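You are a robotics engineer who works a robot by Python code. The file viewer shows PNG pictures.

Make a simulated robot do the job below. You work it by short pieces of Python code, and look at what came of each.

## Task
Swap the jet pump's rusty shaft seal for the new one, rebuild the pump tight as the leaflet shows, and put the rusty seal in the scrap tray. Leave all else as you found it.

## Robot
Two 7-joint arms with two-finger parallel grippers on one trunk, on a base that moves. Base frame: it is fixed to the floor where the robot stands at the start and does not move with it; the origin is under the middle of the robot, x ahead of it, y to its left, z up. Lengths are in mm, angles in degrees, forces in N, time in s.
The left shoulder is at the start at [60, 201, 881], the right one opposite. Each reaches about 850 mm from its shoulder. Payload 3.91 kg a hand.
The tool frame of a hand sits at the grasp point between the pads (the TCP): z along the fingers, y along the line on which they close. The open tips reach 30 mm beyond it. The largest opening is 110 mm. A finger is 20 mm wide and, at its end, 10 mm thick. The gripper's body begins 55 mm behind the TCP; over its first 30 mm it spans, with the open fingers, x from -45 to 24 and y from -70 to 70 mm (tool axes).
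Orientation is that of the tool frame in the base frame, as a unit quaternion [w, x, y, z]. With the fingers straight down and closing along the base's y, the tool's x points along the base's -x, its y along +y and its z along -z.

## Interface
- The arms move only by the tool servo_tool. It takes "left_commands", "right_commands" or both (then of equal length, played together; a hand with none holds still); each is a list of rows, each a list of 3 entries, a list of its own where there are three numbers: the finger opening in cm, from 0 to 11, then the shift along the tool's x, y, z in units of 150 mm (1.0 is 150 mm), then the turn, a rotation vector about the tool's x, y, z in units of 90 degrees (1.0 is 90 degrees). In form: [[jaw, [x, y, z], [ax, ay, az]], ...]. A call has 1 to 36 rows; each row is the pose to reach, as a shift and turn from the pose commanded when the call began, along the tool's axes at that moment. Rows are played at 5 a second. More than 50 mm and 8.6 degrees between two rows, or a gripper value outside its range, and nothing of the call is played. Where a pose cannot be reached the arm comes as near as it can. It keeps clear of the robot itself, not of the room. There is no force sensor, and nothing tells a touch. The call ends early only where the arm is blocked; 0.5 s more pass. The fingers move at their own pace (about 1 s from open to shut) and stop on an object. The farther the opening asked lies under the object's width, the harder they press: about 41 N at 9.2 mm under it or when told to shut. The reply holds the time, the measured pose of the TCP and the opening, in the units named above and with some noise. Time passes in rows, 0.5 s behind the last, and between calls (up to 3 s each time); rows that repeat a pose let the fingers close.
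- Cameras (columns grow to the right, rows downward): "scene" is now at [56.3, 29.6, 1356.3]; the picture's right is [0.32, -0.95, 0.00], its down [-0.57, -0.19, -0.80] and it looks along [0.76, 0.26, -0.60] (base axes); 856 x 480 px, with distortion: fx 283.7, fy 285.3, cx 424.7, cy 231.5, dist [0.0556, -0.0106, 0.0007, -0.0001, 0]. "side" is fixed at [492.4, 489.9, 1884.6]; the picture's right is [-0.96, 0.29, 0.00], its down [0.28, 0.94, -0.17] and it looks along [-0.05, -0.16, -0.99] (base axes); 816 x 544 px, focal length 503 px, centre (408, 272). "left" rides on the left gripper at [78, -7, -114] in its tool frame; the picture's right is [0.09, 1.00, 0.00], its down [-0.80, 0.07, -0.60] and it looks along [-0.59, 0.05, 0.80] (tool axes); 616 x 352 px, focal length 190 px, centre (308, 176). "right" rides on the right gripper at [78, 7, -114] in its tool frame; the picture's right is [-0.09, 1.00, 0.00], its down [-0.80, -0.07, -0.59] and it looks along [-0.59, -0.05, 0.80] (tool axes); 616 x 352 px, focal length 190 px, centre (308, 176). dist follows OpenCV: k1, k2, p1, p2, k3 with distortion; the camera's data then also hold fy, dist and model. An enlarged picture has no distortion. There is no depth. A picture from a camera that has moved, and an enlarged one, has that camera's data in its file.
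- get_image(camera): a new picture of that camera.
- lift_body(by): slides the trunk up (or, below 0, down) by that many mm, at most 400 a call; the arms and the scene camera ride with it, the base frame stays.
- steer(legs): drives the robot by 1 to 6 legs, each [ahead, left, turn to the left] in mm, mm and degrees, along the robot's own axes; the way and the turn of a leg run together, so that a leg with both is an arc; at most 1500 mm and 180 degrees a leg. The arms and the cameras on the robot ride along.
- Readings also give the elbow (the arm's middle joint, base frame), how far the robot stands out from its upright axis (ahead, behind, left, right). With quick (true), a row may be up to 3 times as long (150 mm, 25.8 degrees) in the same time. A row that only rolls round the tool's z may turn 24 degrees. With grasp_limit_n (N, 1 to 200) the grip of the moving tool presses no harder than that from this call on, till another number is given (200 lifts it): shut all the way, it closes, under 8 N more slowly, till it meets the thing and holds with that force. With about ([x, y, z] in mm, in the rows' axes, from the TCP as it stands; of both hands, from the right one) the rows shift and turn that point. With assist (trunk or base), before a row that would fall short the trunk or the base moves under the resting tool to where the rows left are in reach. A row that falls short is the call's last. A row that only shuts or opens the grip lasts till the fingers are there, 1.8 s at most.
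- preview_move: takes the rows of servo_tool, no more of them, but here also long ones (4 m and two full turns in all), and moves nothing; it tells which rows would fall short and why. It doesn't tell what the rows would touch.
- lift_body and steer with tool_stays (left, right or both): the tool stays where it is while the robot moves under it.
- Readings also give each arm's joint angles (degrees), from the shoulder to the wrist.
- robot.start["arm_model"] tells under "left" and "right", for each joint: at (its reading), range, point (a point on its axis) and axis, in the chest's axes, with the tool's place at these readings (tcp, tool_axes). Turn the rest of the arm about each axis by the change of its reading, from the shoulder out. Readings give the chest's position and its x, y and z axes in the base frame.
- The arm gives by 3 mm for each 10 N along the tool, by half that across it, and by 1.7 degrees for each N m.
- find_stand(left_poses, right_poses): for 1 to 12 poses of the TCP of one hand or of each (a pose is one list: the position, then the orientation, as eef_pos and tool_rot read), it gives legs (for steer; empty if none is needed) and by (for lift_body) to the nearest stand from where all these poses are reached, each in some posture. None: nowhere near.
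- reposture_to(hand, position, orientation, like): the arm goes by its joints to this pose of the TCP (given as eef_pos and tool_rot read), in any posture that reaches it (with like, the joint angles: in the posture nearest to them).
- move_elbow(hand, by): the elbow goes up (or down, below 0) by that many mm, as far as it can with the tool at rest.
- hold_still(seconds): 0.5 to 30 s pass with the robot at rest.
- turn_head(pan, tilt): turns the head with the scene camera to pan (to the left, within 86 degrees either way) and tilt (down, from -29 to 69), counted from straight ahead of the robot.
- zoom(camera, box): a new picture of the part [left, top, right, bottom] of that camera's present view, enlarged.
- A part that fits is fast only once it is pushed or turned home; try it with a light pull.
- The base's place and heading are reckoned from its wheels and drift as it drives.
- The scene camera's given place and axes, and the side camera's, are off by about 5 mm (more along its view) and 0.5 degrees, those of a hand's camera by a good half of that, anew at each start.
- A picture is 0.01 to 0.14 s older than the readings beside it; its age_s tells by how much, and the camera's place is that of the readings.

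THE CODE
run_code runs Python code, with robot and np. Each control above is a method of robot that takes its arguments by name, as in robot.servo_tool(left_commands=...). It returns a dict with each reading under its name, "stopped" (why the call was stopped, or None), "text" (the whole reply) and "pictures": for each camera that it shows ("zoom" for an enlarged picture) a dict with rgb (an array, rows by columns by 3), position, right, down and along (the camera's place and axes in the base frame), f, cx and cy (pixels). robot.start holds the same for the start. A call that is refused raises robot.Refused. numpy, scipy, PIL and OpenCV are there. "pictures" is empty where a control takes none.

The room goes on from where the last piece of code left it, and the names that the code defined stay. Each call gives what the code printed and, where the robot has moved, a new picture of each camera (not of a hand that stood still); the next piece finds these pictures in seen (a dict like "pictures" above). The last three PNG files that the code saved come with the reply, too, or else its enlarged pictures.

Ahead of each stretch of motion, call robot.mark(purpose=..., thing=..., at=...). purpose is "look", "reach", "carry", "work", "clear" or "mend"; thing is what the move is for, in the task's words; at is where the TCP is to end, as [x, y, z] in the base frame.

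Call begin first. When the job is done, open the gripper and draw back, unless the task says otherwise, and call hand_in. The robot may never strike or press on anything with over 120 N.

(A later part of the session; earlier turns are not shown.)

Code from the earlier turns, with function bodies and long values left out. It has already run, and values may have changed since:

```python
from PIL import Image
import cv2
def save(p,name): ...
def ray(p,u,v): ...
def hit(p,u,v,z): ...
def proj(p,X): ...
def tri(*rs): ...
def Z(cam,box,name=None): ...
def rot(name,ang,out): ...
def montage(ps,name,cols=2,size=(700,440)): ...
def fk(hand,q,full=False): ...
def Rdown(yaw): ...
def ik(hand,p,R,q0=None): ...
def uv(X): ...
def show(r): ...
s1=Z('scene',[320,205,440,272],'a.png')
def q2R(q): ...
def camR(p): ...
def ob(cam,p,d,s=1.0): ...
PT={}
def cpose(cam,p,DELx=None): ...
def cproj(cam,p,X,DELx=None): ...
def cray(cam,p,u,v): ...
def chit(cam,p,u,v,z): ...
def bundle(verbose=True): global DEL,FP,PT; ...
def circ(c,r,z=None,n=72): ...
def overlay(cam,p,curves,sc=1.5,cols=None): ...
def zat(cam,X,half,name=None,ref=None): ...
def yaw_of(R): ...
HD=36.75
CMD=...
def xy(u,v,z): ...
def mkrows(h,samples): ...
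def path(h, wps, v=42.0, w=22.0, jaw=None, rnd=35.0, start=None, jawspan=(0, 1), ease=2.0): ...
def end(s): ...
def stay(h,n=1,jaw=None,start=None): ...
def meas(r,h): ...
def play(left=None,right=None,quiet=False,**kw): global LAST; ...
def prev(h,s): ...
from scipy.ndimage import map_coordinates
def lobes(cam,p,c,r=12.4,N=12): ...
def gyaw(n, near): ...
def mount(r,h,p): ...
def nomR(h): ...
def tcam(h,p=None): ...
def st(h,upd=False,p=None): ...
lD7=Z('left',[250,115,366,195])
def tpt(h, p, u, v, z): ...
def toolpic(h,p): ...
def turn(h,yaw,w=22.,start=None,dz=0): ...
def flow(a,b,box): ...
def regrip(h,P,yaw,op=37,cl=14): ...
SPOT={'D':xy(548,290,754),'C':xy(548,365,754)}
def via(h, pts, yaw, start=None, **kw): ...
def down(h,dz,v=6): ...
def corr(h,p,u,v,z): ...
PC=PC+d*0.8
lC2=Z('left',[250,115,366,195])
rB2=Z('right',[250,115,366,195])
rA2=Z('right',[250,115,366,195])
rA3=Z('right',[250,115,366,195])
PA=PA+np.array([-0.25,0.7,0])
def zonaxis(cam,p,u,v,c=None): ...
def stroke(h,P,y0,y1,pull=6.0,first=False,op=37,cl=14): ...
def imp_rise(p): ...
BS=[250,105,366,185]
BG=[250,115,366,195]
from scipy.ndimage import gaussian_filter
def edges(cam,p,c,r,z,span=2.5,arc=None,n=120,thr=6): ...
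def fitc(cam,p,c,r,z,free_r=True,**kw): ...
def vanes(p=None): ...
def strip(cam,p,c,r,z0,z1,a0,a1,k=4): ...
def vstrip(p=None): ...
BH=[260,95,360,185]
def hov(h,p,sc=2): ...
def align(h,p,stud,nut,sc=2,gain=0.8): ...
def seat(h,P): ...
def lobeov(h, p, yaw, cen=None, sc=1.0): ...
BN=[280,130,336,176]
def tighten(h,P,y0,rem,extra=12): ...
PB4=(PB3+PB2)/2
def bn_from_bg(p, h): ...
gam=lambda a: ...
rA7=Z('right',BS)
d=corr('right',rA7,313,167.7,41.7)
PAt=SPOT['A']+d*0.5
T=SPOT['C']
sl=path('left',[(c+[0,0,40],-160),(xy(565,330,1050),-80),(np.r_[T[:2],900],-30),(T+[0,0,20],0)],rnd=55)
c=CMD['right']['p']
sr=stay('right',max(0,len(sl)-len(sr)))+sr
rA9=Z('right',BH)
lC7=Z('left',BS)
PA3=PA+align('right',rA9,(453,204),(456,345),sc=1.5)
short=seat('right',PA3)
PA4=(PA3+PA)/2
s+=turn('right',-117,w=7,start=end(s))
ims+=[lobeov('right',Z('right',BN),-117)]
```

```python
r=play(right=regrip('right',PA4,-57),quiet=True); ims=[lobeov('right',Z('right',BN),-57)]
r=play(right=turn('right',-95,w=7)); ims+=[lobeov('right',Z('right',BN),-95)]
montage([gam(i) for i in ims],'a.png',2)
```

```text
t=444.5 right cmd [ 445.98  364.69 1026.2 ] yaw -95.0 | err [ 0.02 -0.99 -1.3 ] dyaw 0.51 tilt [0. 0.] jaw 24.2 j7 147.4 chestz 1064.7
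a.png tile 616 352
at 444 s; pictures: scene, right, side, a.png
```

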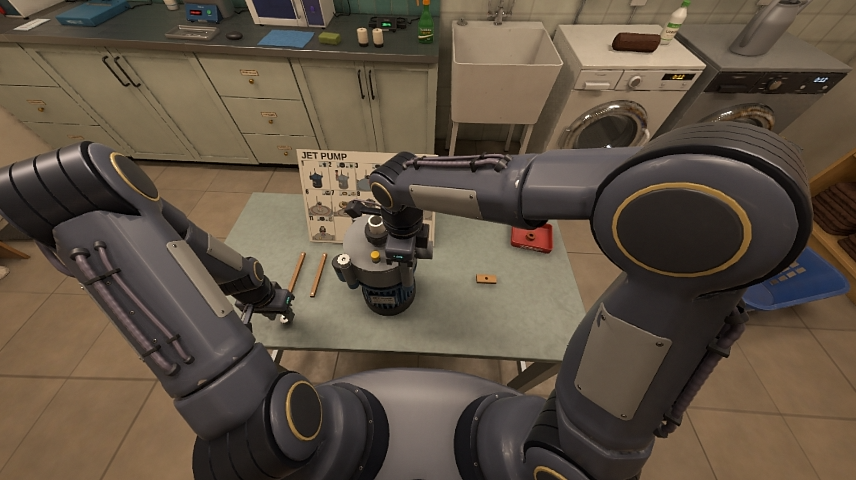

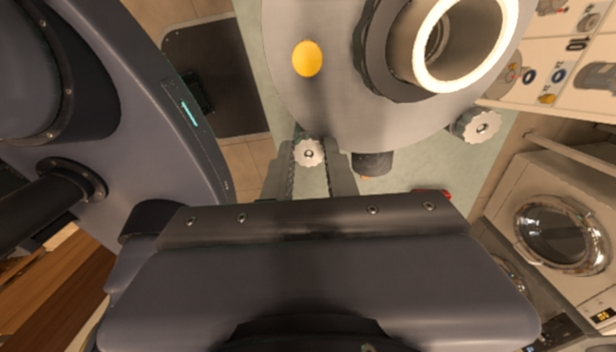

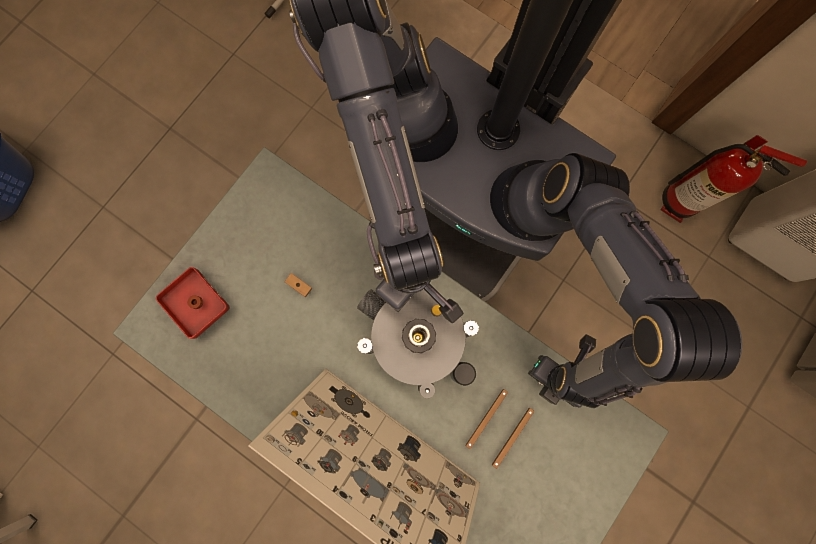

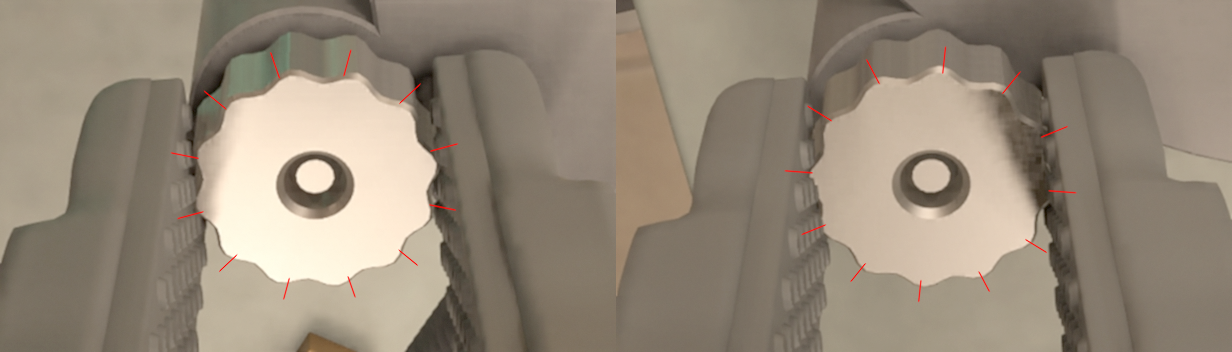

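```python
r=play(right=turn('right',-105,w=5)); ims=[ims[-1],lobeov('right',Z('right',BN),-105)]
r=play(right=turn('right',-114,w=5)); ims+=[lobeov('right',Z('right',BN),-114)]
montage([gam(i) for i in ims],'a.png',3)
```

```text
t=445.5 right cmd [ 445.98  364.69 1026.2 ] yaw -105.0 | err [-0.18 -0.99 -1.3 ] dyaw 0.27 tilt [0.16 0.03] jaw 24.2 j7 156.4 chestz 1063.8
t=446.5 right cmd [ 445.98  364.69 1026.2 ] yaw -114.0 | err [-0.28  1.41  0.2 ] dyaw 0.65 tilt [ 0.09 -0.07] jaw 24.2 j7 164.1 chestz 1063.8
a.png tile 616 352
at 446 s; pictures: scene, right, side, a.png
```

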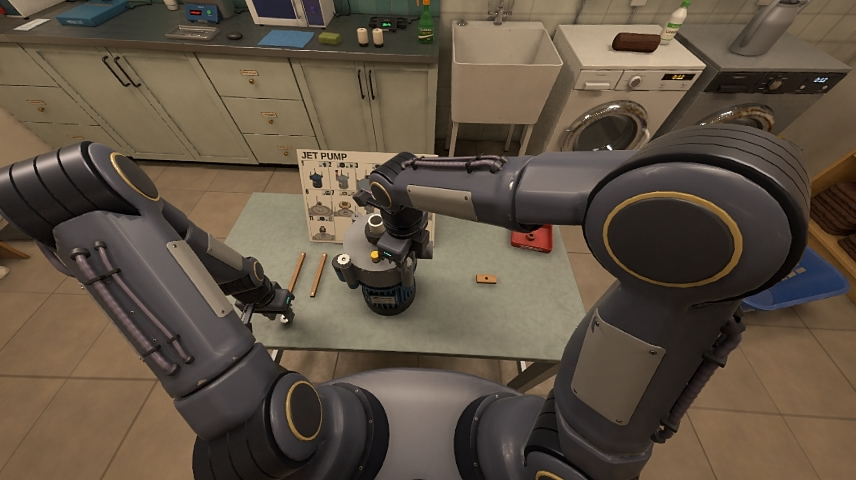

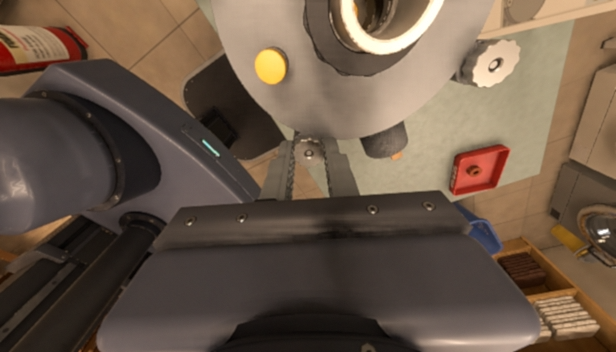

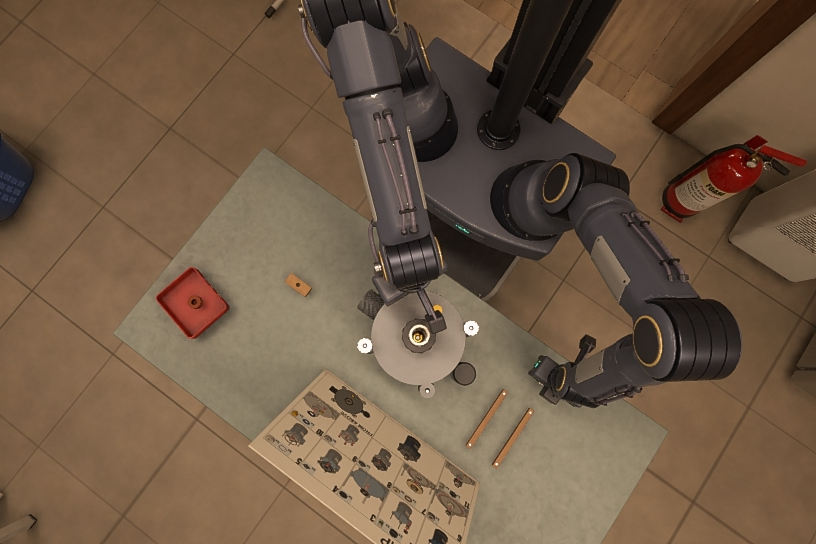

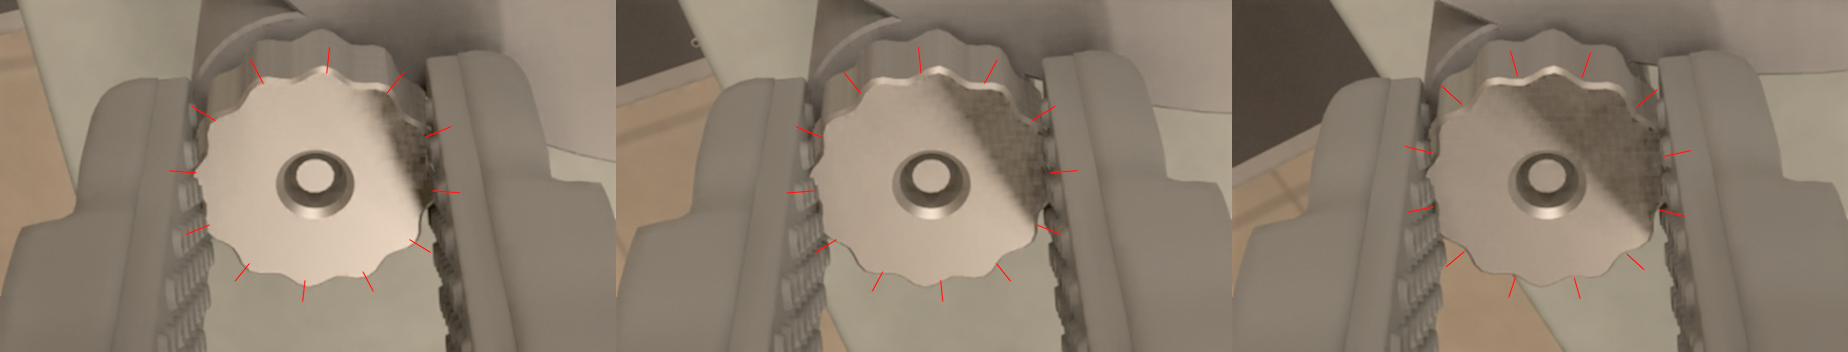

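```python
now=Z('right',BN); nowG=Z('right',BG)
def to_bn(p,q):
    s=q['f']/p['f']; M=np.array([[s,0,q['cx']-s*p['cx']],[0,s,q['cy']-s*p['cy']]]); return cv2.warpAffine(p['rgb'],M,(616,352),flags=cv2.INTER_CUBIC)
def prof(im,x0=315):
    g=im.astype(float).mean(2)[130:240,x0-3:x0+4].mean(1); return g
L=[('A tight(orig)',to_bn(rA2,now)),('A +1 turn',to_bn(rA3,now)),('A now',to_bn(nowG,now)),('B tight(orig)',to_bn(rB2,now))]
crop=[cv2.resize(gam(im)[135:235,255:375],None,fx=3.5,fy=3.5,interpolation=cv2.INTER_CUBIC) for n,im in L]
Image.fromarray(np.hstack(crop)).save('a.png')
from scipy.ndimage import gaussian_filter1d
from scipy.signal import find_peaks
for n,im in L:
    g=gaussian_filter1d(prof(im),1.0,order=1); out=[]
    for i in find_peaks(np.abs(g),height=1.5)[0]:
        a=np.abs(g[i-1:i+2]); out.append((round(130+i+0.5*(a[0]-a[2])/(a[0]-2*a[1]+a[2]),1),round(g[i],1)))
    print(n,[(float(a),float(b)) for a,b in out])
```

```text
A tight(orig) [(143.3, -12.6), (144.6, -12.6), (151.3, 25.5), (156.3, -2.5), (184.8, -24.3), (191.7, 2.1), (200.0, 45.0), (205.1, -1.6), (211.5, -19.6)]
A +1 turn [(142.0, 1.8), (148.5, -15.1), (153.1, 15.0), (178.7, -1.7), (185.7, -18.4), (196.3, 2.4), (205.2, 41.8), (216.9, -29.7), (222.0, 2.9)]
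A now [(135.1, 2.4), (152.4, -8.9), (158.4, 17.7), (191.5, -16.6), (197.0, 1.6), (206.9, 41.0), (211.7, -3.0), (218.3, -23.3)]
B tight(orig) [(132.0, 4.4), (136.8, 3.0), (155.4, -11.6), (161.8, 24.9), (168.9, -3.0), (194.8, -21.0), (200.1, 2.1), (210.3, 39.0), (221.8, -20.4)]
at 446 s; pictures: a.png
```

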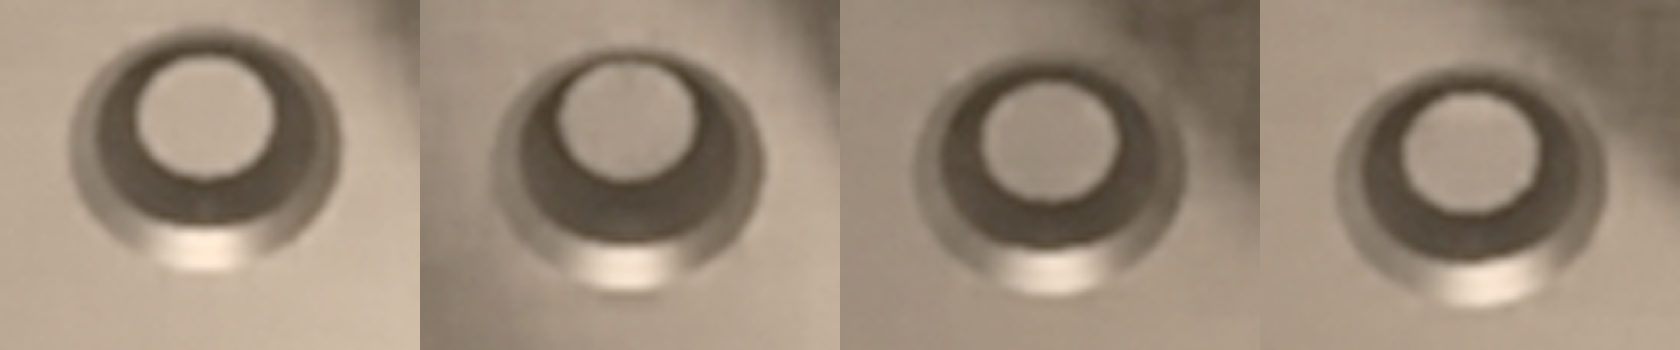

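```python
def nphase(h,p,yaw,verbose=False):
    tp=toolpic(h,p); g=gaussian_filter(p['rgb'].astype(float).mean(2),1.3*p['f']/1454); G=np.hypot(*np.gradient(g)); G=np.sqrt(G)
    th=np.radians(np.r_[-62:62:1.5,118:242:1.5]); best=(-1,)
    def sc(x):
        r_=x[3]+0.5*np.cos(12*th-12*np.radians(x[2]))+0.12*np.cos(24*th-24*np.radians(x[2]))
        w=cproj(h,tp,np.c_[x[0]+r_*np.cos(th),x[1]+r_*np.sin(th),np.full(len(th),21.7)]); return map_coordinates(G,[w[:,1],w[:,0]],order=1).mean()
    for cx in np.arange(-2,2.1,0.33):
        for ph in np.arange(0,30,2.5):
            for rr in (12.0,12.35):
                v=sc([cx,0,ph,rr])
                if v>best[0]: best=(v,[cx,0,ph,rr])
    from scipy.optimize import minimize
    x=minimize(lambda x:-sc(x),best[1],method='Nelder-Mead',options=dict(initial_simplex=np.array(best[1])+np.vstack([np.zeros(4),np.diag([.2,.2,1.5,.15])]),xatol=0.01,fatol=1e-4)).x
    e=Rdown(HD+yaw)@np.array([np.cos(np.radians(x[2])),np.sin(np.radians(x[2])),0]); wph=np.degrees(np.arctan2(e[1],e[0]))
    past=(21.8-wph+15)%30-15
    if verbose: print(f'   yaw {yaw:.0f}: in-grip phase {x[2]%30:.1f}, centre {x[:2]}, r {x[3]:.2f}, clockwise past first phase {past:.1f}')
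    return x[2]%30,past
nphase('right',rA2,-105,True); nphase('right',rB2,-120,True); nphase('left',lD7,-180,True); nphase('left',lC2,-180,True); nphase('right',now,-114,True)
dN=Z('side',[350,272,482,404])
for n in 'BD': print(n,lobes('side',dN,PT[n]))
```

```text
yaw -105: in-grip phase 29.5, centre [ 0.54 -0.1 ], r 12.39, clockwise past first phase -0.4
   yaw -120: in-grip phase 14.6, centre [-0.7  -0.05], r 12.31, clockwise past first phase -0.3
   yaw -180: in-grip phase 14.6, centre [ 0.35 -0.02], r 12.34, clockwise past first phase -0.4
   yaw -180: in-grip phase 14.6, centre [ 0.91 -0.07], r 12.25, clockwise past first phase -0.3
   yaw -114: in-grip phase 7.9, centre [-0.32 -0.05], r 12.36, clockwise past first phase -13.0
B (np.float64(22.135606152696177), np.float64(39.858517303905685))
D (np.float64(24.016264964581254), np.float64(33.965690479067426))
at 446 s; pictures: 454_zoom.png
```

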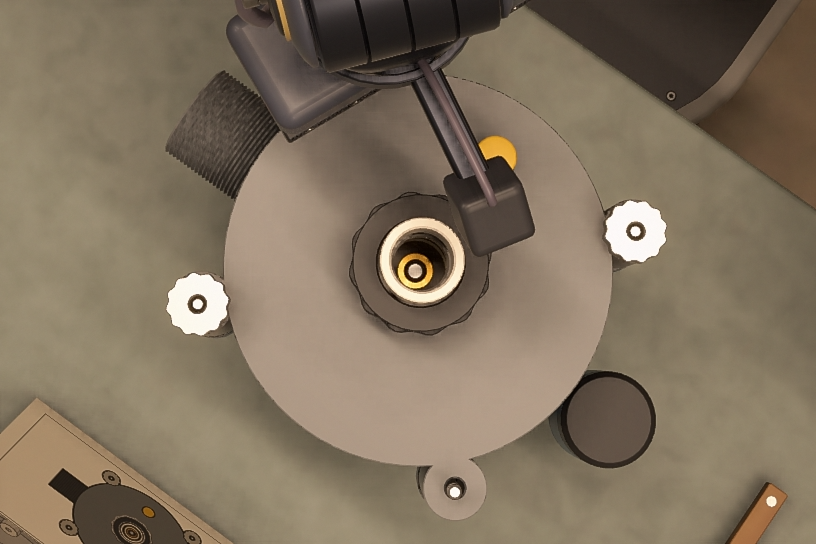

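```python
def torque_up(h,step=13,nmax=8,lim=None):
    y=CMD[h]['yaw']; g0,_=nphase(h,Z(h,BN),y,True); still=0; moved=0; ims=[]
    for k in range(nmax):
        y-=step
        if lim is not None and y<lim: print('out of range'); return False,ims
        r=play(**{h:turn(h,y,w=7)},quiet=True); p=Z(h,BN); g,past=nphase(h,p,y); ims.append(gam(lobeov(h,p,y)))
        slip=(g0-g+7)%30-7; g0=g; moved+=step-slip
        print(f"  yaw {y:.0f}: slip {slip:.1f}, nut turned {step-slip:.1f} (sum {moved:.1f}), past {past:.1f}, lag {meas(r,h)[1]-y:.2f}, jaw {r[h+'_gripper_width']}")
        still=still+1 if step-slip<2.5 else 0
        if still>=2: return True,ims
    return False,ims
r=play(right=regrip('right',PA4,-9),quiet=True)
ok,ims=torque_up('right',lim=-116); print(ok)
montage([i[:,130:500] for i in ims],'a.png',4)
```

```text
yaw -9: in-grip phase 23.1, centre [-0.67 -0.12], r 12.52, clockwise past first phase -12.9
  yaw -22: slip 12.7, nut turned 0.3 (sum 0.3), past -12.5, lag 0.42, jaw 24.4
  yaw -35: slip 2.9, nut turned 10.1 (sum 10.4), past -2.4, lag 0.43, jaw 24.0
  yaw -48: slip 0.4, nut turned 12.6 (sum 23.1), past 10.2, lag 0.58, jaw 24.0
  yaw -61: slip 0.3, nut turned 12.7 (sum 35.8), past -7.1, lag 0.71, jaw 24.0
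  yaw -74: slip 0.3, nut turned 12.7 (sum 48.5), past 5.6, lag 1.00, jaw 24.0
  yaw -87: slip 0.4, nut turned 12.6 (sum 61.1), past -11.8, lag 1.22, jaw 24.0
  yaw -100: slip 0.8, nut turned 12.2 (sum 73.3), past 0.4, lag 1.24, jaw 24.2
  yaw -113: slip 0.6, nut turned 12.4 (sum 85.7), past 12.8, lag 1.20, jaw 24.3
False
a.png tile 370 352
at 458 s; pictures: scene, side, a.png
```

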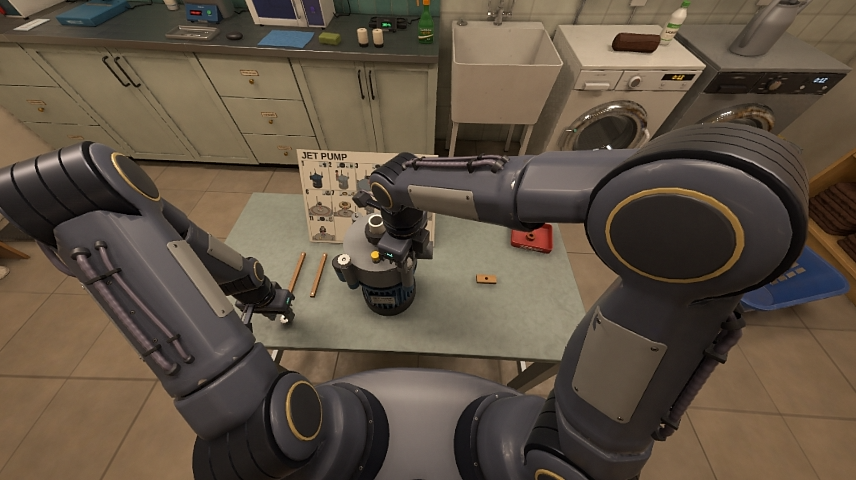

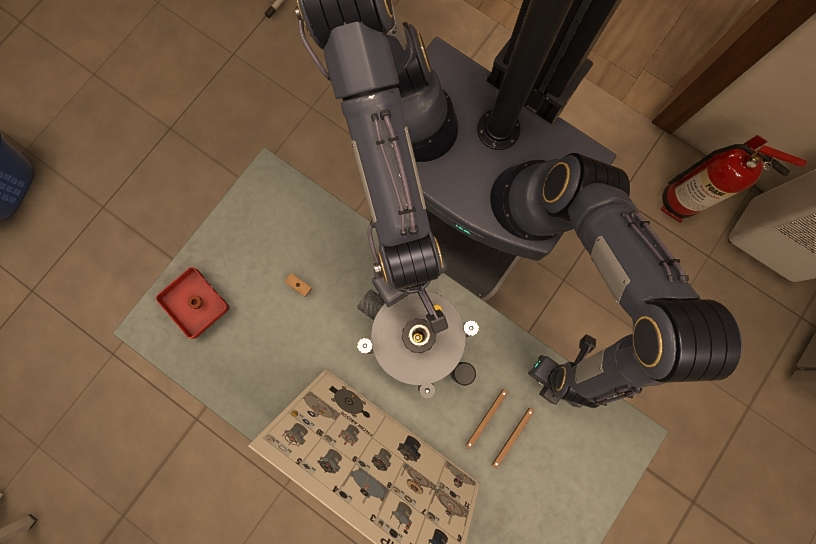

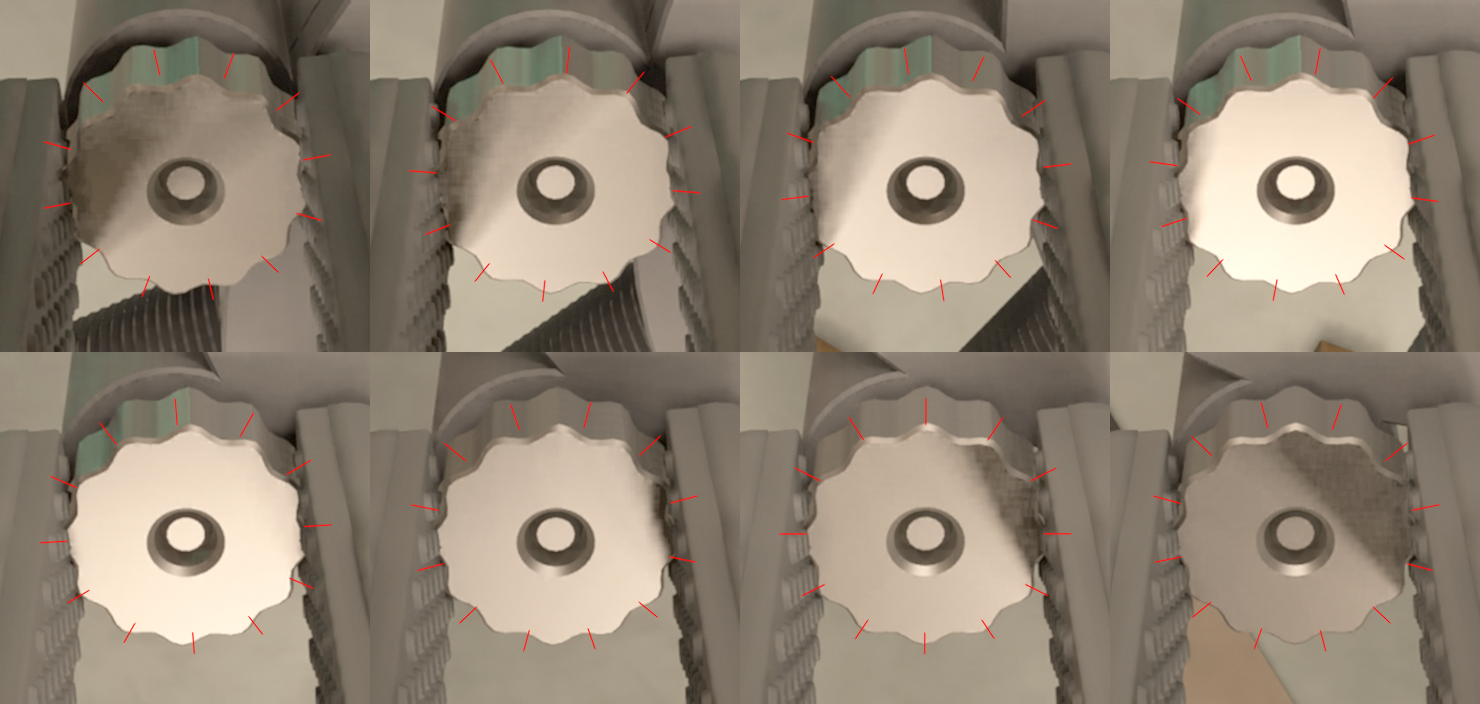

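```python
def gap(im,x0=315):
    g=gaussian_filter1d(prof(im,x0),1.0,order=1); out=[]
    for i in find_peaks(np.abs(g),height=6)[0]:
        a=np.abs(g[i-1:i+2]); out.append((float(round(130+i+0.5*(a[0]-a[2])/(a[0]-2*a[1]+a[2]),1)),float(round(g[i],1))))
    return out
now2=Z('right',BN); now2G=Z('right',BG)
print('before',gap(now['rgb']),gap(to_bn(nowG,now))); print('now',gap(now2['rgb']),gap(to_bn(now2G,now2)))
for i in ims: print(gap(i))
sA=Z('scene',[320,205,440,272]); sA2=zat('scene',PT['D'],10); dN2=Z('side',[350,272,482,404])
montage([sA,s1,sA2,dN2],'a.png')
```

```text
before [(152.5, -15.8), (159.2, 26.2), (191.8, -25.0), (207.6, 47.2), (218.6, -29.6)] [(152.4, -8.9), (158.4, 17.7), (191.5, -16.6), (206.9, 41.0), (218.3, -23.3)]
now [(155.2, -11.2), (157.2, -12.2), (164.4, 19.2), (197.1, -25.2), (212.5, 43.9), (223.5, -26.1)] [(154.5, -9.1), (163.8, 19.7), (196.9, -17.8), (211.9, 38.5), (223.6, -22.2)]
[(157.3, -12.6), (159.7, -12.9), (166.1, 26.2), (199.0, -36.1), (225.0, 16.4)]
[(156.6, -22.1), (165.2, 41.1), (198.8, -42.6), (224.2, 28.3)]
[(156.7, -27.6), (165.2, 43.6), (198.8, -47.6), (224.1, 35.7)]
[(156.3, -30.2), (165.0, 50.8), (198.7, -50.6), (213.9, 11.3), (224.1, 33.2)]
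[(156.3, -28.8), (165.0, 48.4), (198.5, -47.1), (213.9, 22.7), (224.2, 18.3)]
[(156.1, -24.6), (165.1, 40.4), (198.5, -41.8), (213.7, 30.3)]
[(155.3, -20.4), (164.4, 32.1), (197.8, -36.4), (212.9, 39.5), (223.7, -11.3)]
[(157.5, -14.3), (164.3, 21.5), (197.3, -26.9), (212.3, 38.9), (223.6, -19.6)]
a.png tile 856 544
at 458 s; pictures: a.png
```

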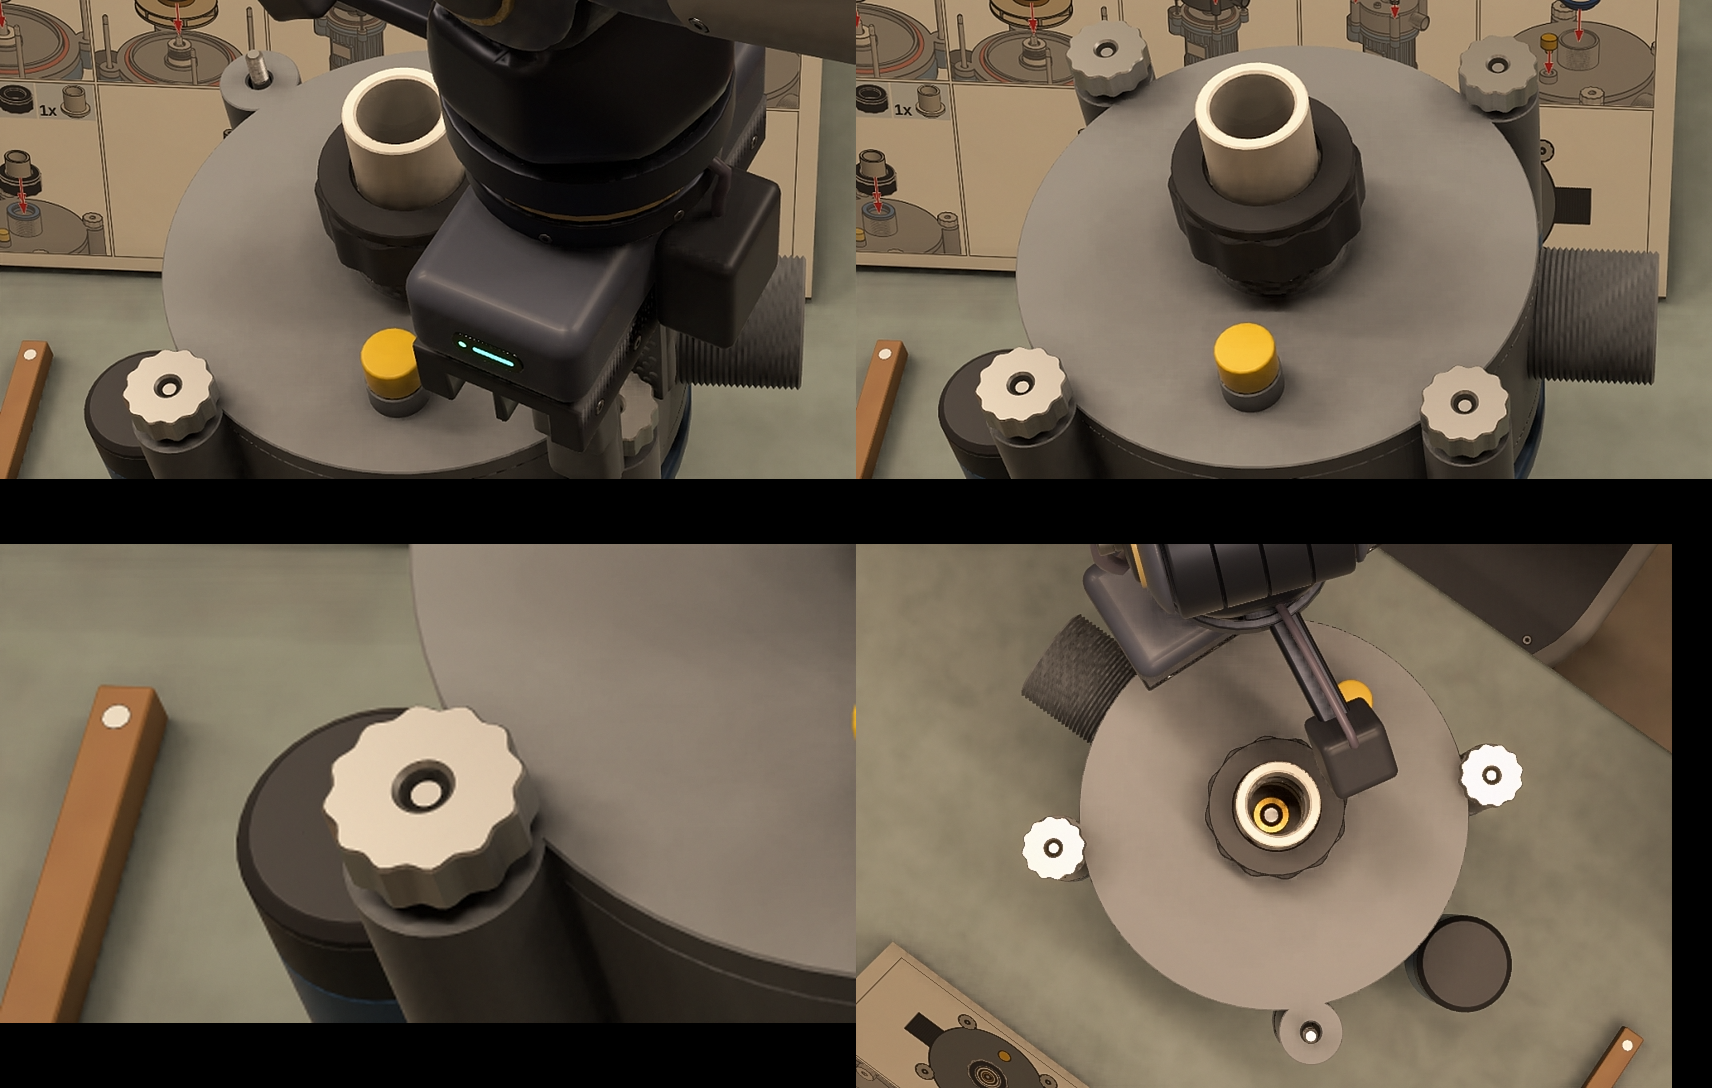

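```python
z0=LAST['right_eef_pos'][2]
r=play(right=path('right',[(PA4+[0,0,5],-113)],v=5,ease=1)); print('rise',r['right_eef_pos'][2]-z0)
p=Z('right',BN); print(gap(p['rgb'])); nphase('right',p,-113,True)
save(p,'a.png')
```

```text
t=458.7 right cmd [ 445.98  364.69 1031.2 ] yaw -113.0 | err [-0.88  1.91 -5.3 ] dyaw 0.47 tilt [-0.16 -0.02] jaw 24.3 j7 163.8 chestz 1064.9
rise 0.0
[(157.2, -12.1), (164.5, 17.6), (197.2, -24.0), (212.5, 43.6), (223.5, -26.3)]
   yaw -113: in-grip phase 4.8, centre [-0.94 -0.05], r 12.40, clockwise past first phase 12.8
at 459 s; pictures: scene, side, a.png
```

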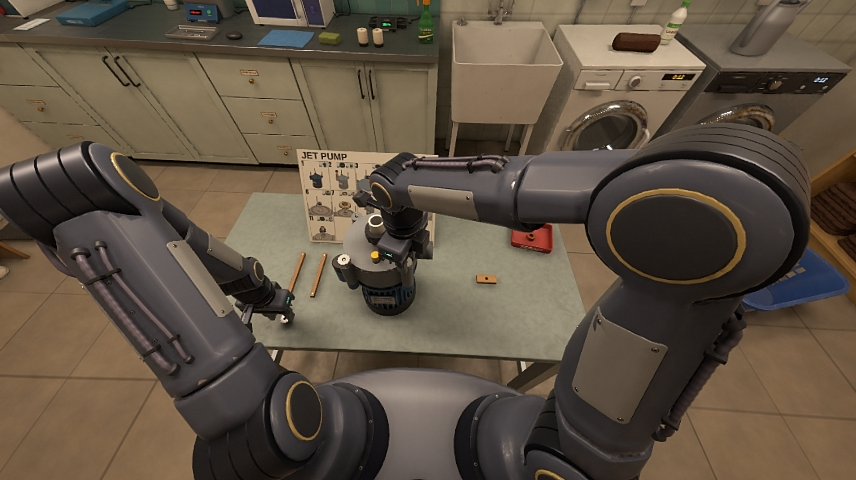

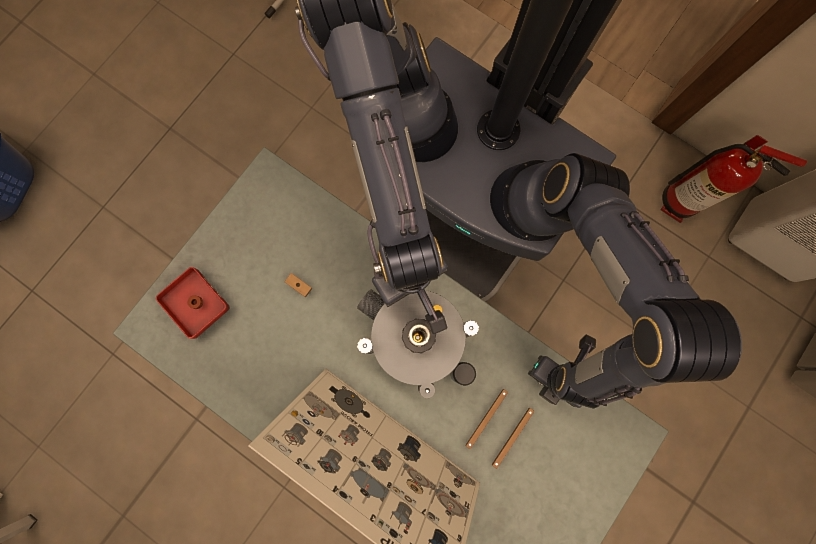

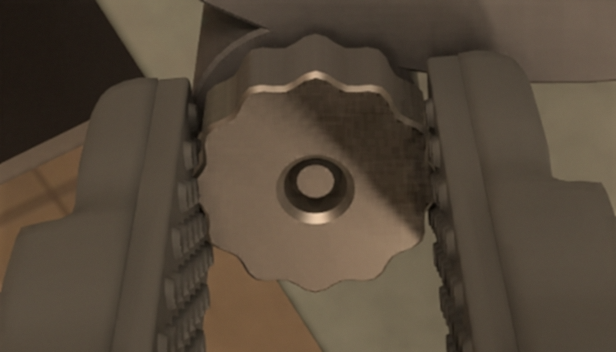

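```python
robot.mark(purpose='reach',thing='far right thumb nut',at=list(PB4))
r=play(right=[(PA4+[0,0,.3],-113,14),(PA4+[0,0,.3],-113,38)],quiet=True)
PB5=PB4+[0.3,-0.3,0]
s=via('right',[PA4+[0,0,36],PB5+[0,0,36],PB5+[0,0,12]],-37,rnd=18); s+=path('right',[(PB5,-37)],v=7,ease=1,start=end(s))
r=play(right=s); p=Z('right',BN); nphase('right',p,-37,True)
r=play(right=stay('right',1,jaw=14)); p=Z('right',BN); g0,_=nphase('right',p,-37,True); print(gap(p['rgb']))
robot.mark(purpose='work',thing='far right thumb nut',at=list(PB5))
y=-37; ims=[gam(lobeov('right',p,y))]; moved=0
for k in range(4):
    y-=20; r=play(right=turn('right',y,w=8),quiet=True); p=Z('right',BN); g,past=nphase('right',p,y); ims.append(gam(lobeov('right',p,y)))
    slip=(g0-g+5)%30-5; g0=g; moved+=20-slip; lag=meas(r,'right')[1]-y
    print(f"yaw {y}: slip {slip:.1f} sum {moved:.1f} past {past:.1f} lag {lag:.2f} jaw {r['right_gripper_width']}",gap(p['rgb']))
    if lag>0.9: break
montage([i[:,130:500] for i in ims],'a.png',5)
```

```text
t=462.8 right cmd [ 550.47  444.7  1026.2 ] yaw -37.0 | err [ 0.73 -0.4  -1.8 ] dyaw 0.14 tilt [-0.11 -0.23] jaw 38.4 j7 82.6 chestz 1063.8
   yaw -37: in-grip phase 8.0, centre [-1.66  0.52], r 12.50, clockwise past first phase 0.0
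t=463.6 right cmd [ 550.47  444.7  1026.2 ] yaw -37.0 | err [ 0.63  0.3  -1.4 ] dyaw 0.14 tilt [-0.11 -0.23] jaw 25.4 j7 82.6 chestz 1063.8
   yaw -37: in-grip phase 8.0, centre [-1.4  -0.07], r 12.48, clockwise past first phase 0.0
[(158.7, -23.0), (167.6, 40.2), (200.6, -40.4), (226.5, 32.4)]
yaw -57: slip 15.5 sum 4.5 past 4.5 lag 0.67 jaw 24.0 [(163.7, -40.6), (172.5, 53.2), (205.2, -59.2), (221.0, 19.2), (231.2, 44.6)]
yaw -77: slip 0.4 sum 24.1 past -5.9 lag 0.84 jaw 24.0 [(163.0, -49.0), (172.0, 56.8), (204.9, -63.0), (220.2, 37.8), (230.5, 17.3)]
yaw -97: slip 1.1 sum 43.0 past 13.0 lag 0.92 jaw 24.0 [(161.9, -36.0), (171.2, 52.8), (204.0, -53.7), (219.4, 46.8), (230.3, -9.5)]
a.png tile 370 352
at 467 s; pictures: scene, right, side, a.png
```

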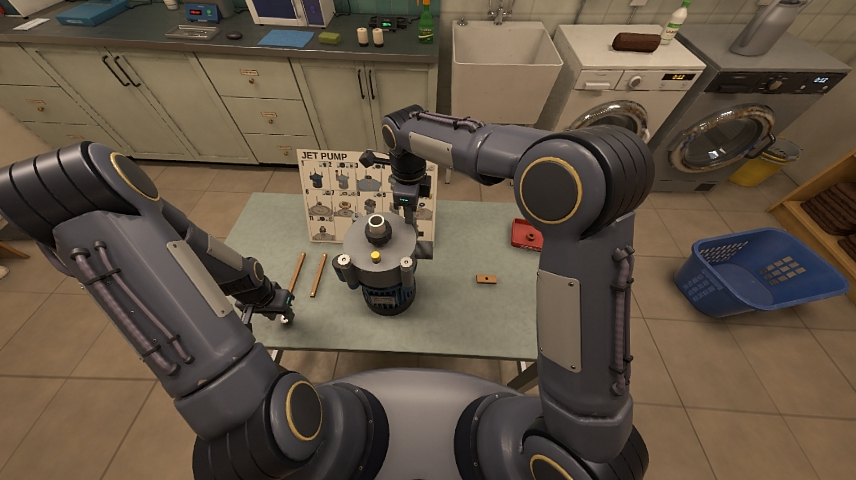

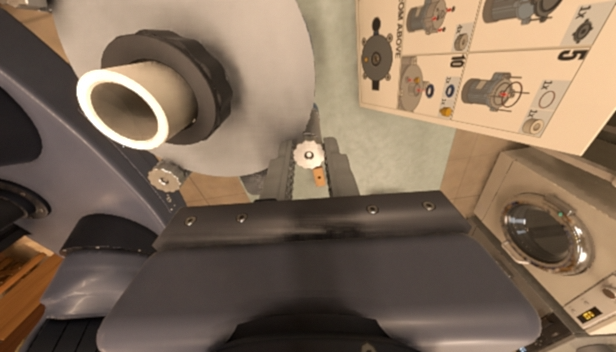

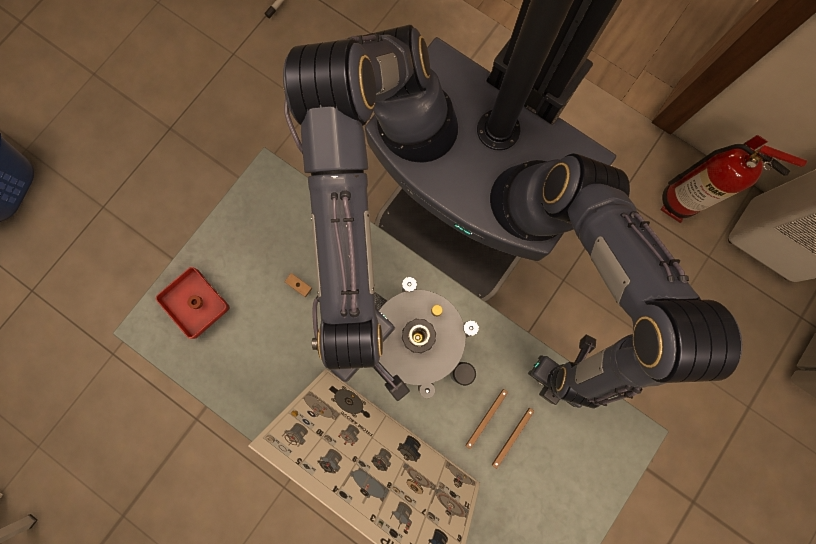

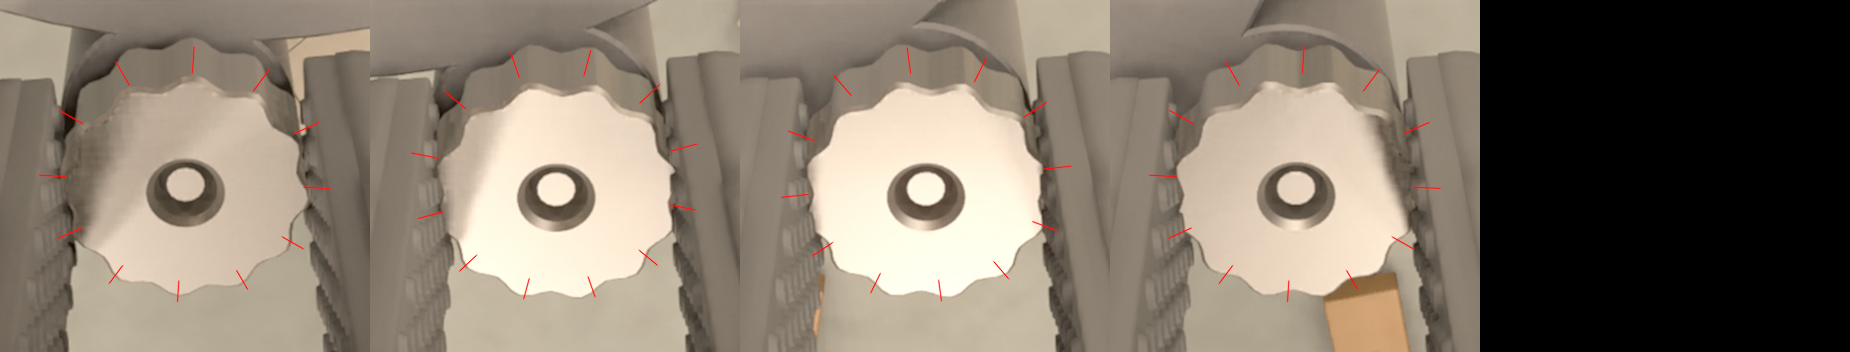

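```python
lC8=Z('left',BS); sh,_=flow(lC7,lC8,(225,105,365,250)); print(sh)
d=corr('left',lC8,445/1.5+sh[0],283/1.5+sh[1],42.3)
PCt=SPOT['C']+d*0.8
robot.mark(purpose='reach',thing='far left thumb nut',at=list(PCt))
r=play(left=path('left',[(PCt,0)],v=8,ease=1),right=stay('right',1,jaw=40))
r=play(left=stay('left',1,jaw=14))
robot.mark(purpose='carry',thing='far left thumb nut',at=list(PC+[0,0,3]))
c=CMD['right']['p']
sr=via('right',[c+[0,0,60],xy(590,-260,1110)],0,rnd=50,jaw=110,jawspan=(0.5,0.51))
c=CMD['left']['p']
sl=via('left',[c+[0,0,120],xy(630,320,1090),PC+[0,0,78],PC+[0,0,48]],20,rnd=50)
sl=stay('left',2)+sl; print(len(sl),len(sr))
r=play(left=sl,right=sr); lC9=Z('left',BH)
Image.fromarray(gam(hov('left',lC9,2))).save('a.png')
```

```text
[-1.22 -0.33]
tool [-2.55 -0.08 42.3 ] base [2.1  1.46 0.  ]
t=468.6 left cmd [214.24 624.35 754.3 ] yaw 0.0 | err [-0.84 -3.25  1.5 ] dyaw 0.19 tilt [0.11 0.04] jaw 38.3 j7 -19.8 chestz 1062.9
t=468.6 right cmd [ 550.47  444.7  1026.2 ] yaw -97.0 | err [-0.27 -0.5  -0.4 ] dyaw -0.32 tilt [0. 0.] jaw 40.1 j7 136.5 chestz 1062.9
t=469.3 left cmd [214.24 624.35 754.3 ] yaw 0.0 | err [-0.44 -1.85  1.9 ] dyaw -0.13 tilt [-0.07 -0.14] jaw 25.4 j7 -19.8 chestz 1062.9
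17 14
t=473.9 left cmd [ 470.83  550.   1073.66] yaw 20.0 | err [-0.03  1.    1.34] dyaw -0.13 tilt [0. 0.] jaw 25.4 j7 35.6 chestz 1064.2
t=473.9 right cmd [ 626.36  152.9  1110.  ] yaw 0.0 | err [ 0.24 -0.1   0.8 ] dyaw -0.13 tilt [-0.25  0.04] jaw 109.8 j7 16.3 chestz 1064.2
at 474 s; pictures: scene, right, left, side, a.png
```

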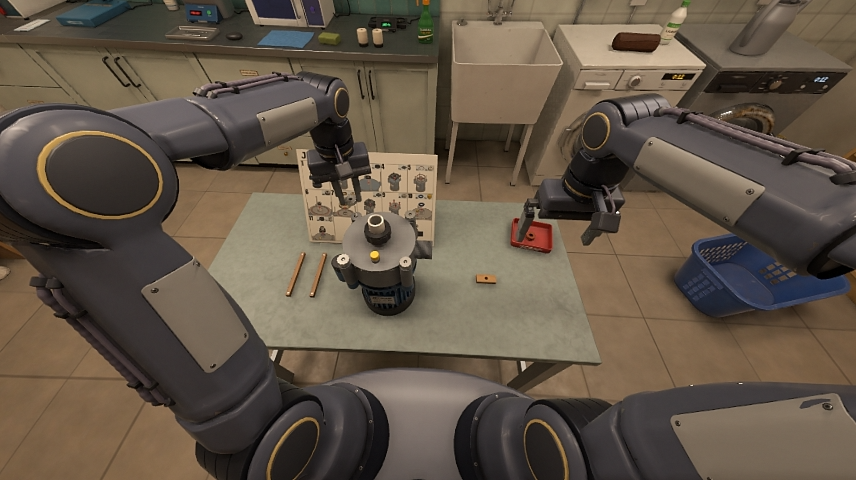

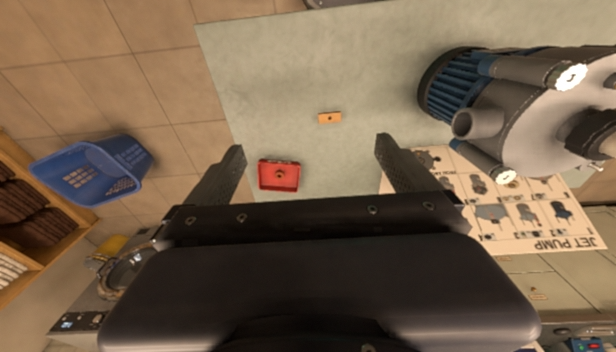

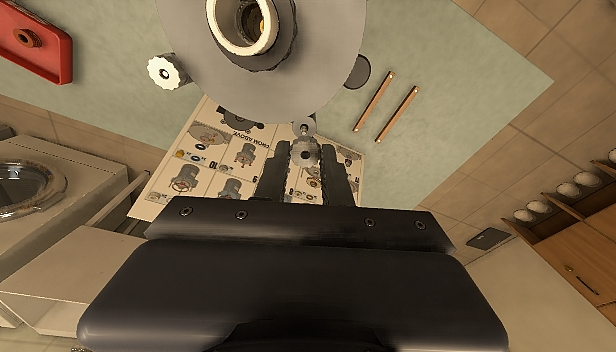

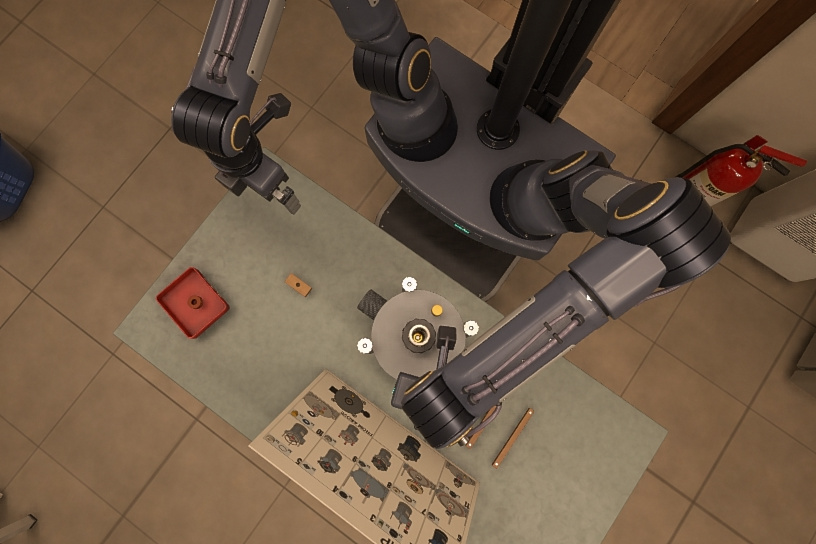

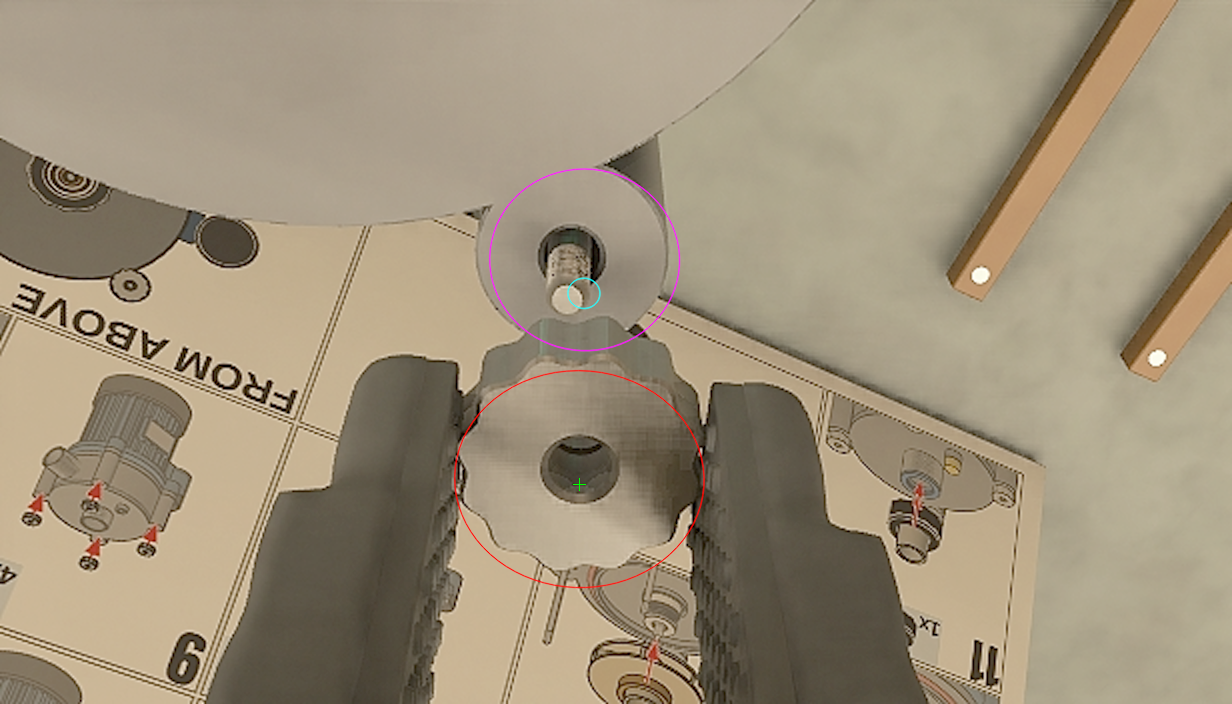

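```python
PC3=PC+align('left',lC9,(567,299),(580,469),sc=2,gain=0.85)+[0,0,0.6]
robot.mark(purpose='work',thing='far left thumb nut',at=list(PC3))
short=seat('left',PC3); ims=[Z('left',BN)]
if short<5.5:
    stroke('left',PC3,0,-190,pull=-0.4,first=True); ims.append(Z('left',BN))
montage([gam(i) for i in ims],'a.png',2)
```

```text
stud [-1.1  -2.02 71.36] nut [ 1.73  0.02 21.7 ] base [3.26 1.25 0.  ]
t=476.4 left cmd [ 473.6   551.06 1026.76] yaw 20.0 | err [-0.8   0.54  3.04] dyaw -0.13 tilt [-0.05  0.1 ] jaw 25.4 j7 36.0 chestz 1064.4
short by 3.7 (2.5 expected)
stroke left t=479.1 jaw 25.4->25.6 rise -0.7 z 1029.1 err [-3.3  -2.16  2.74] dyaw 0.07 j7 -159.7
a.png tile 616 352
at 479 s; pictures: scene, left, side, a.png
```

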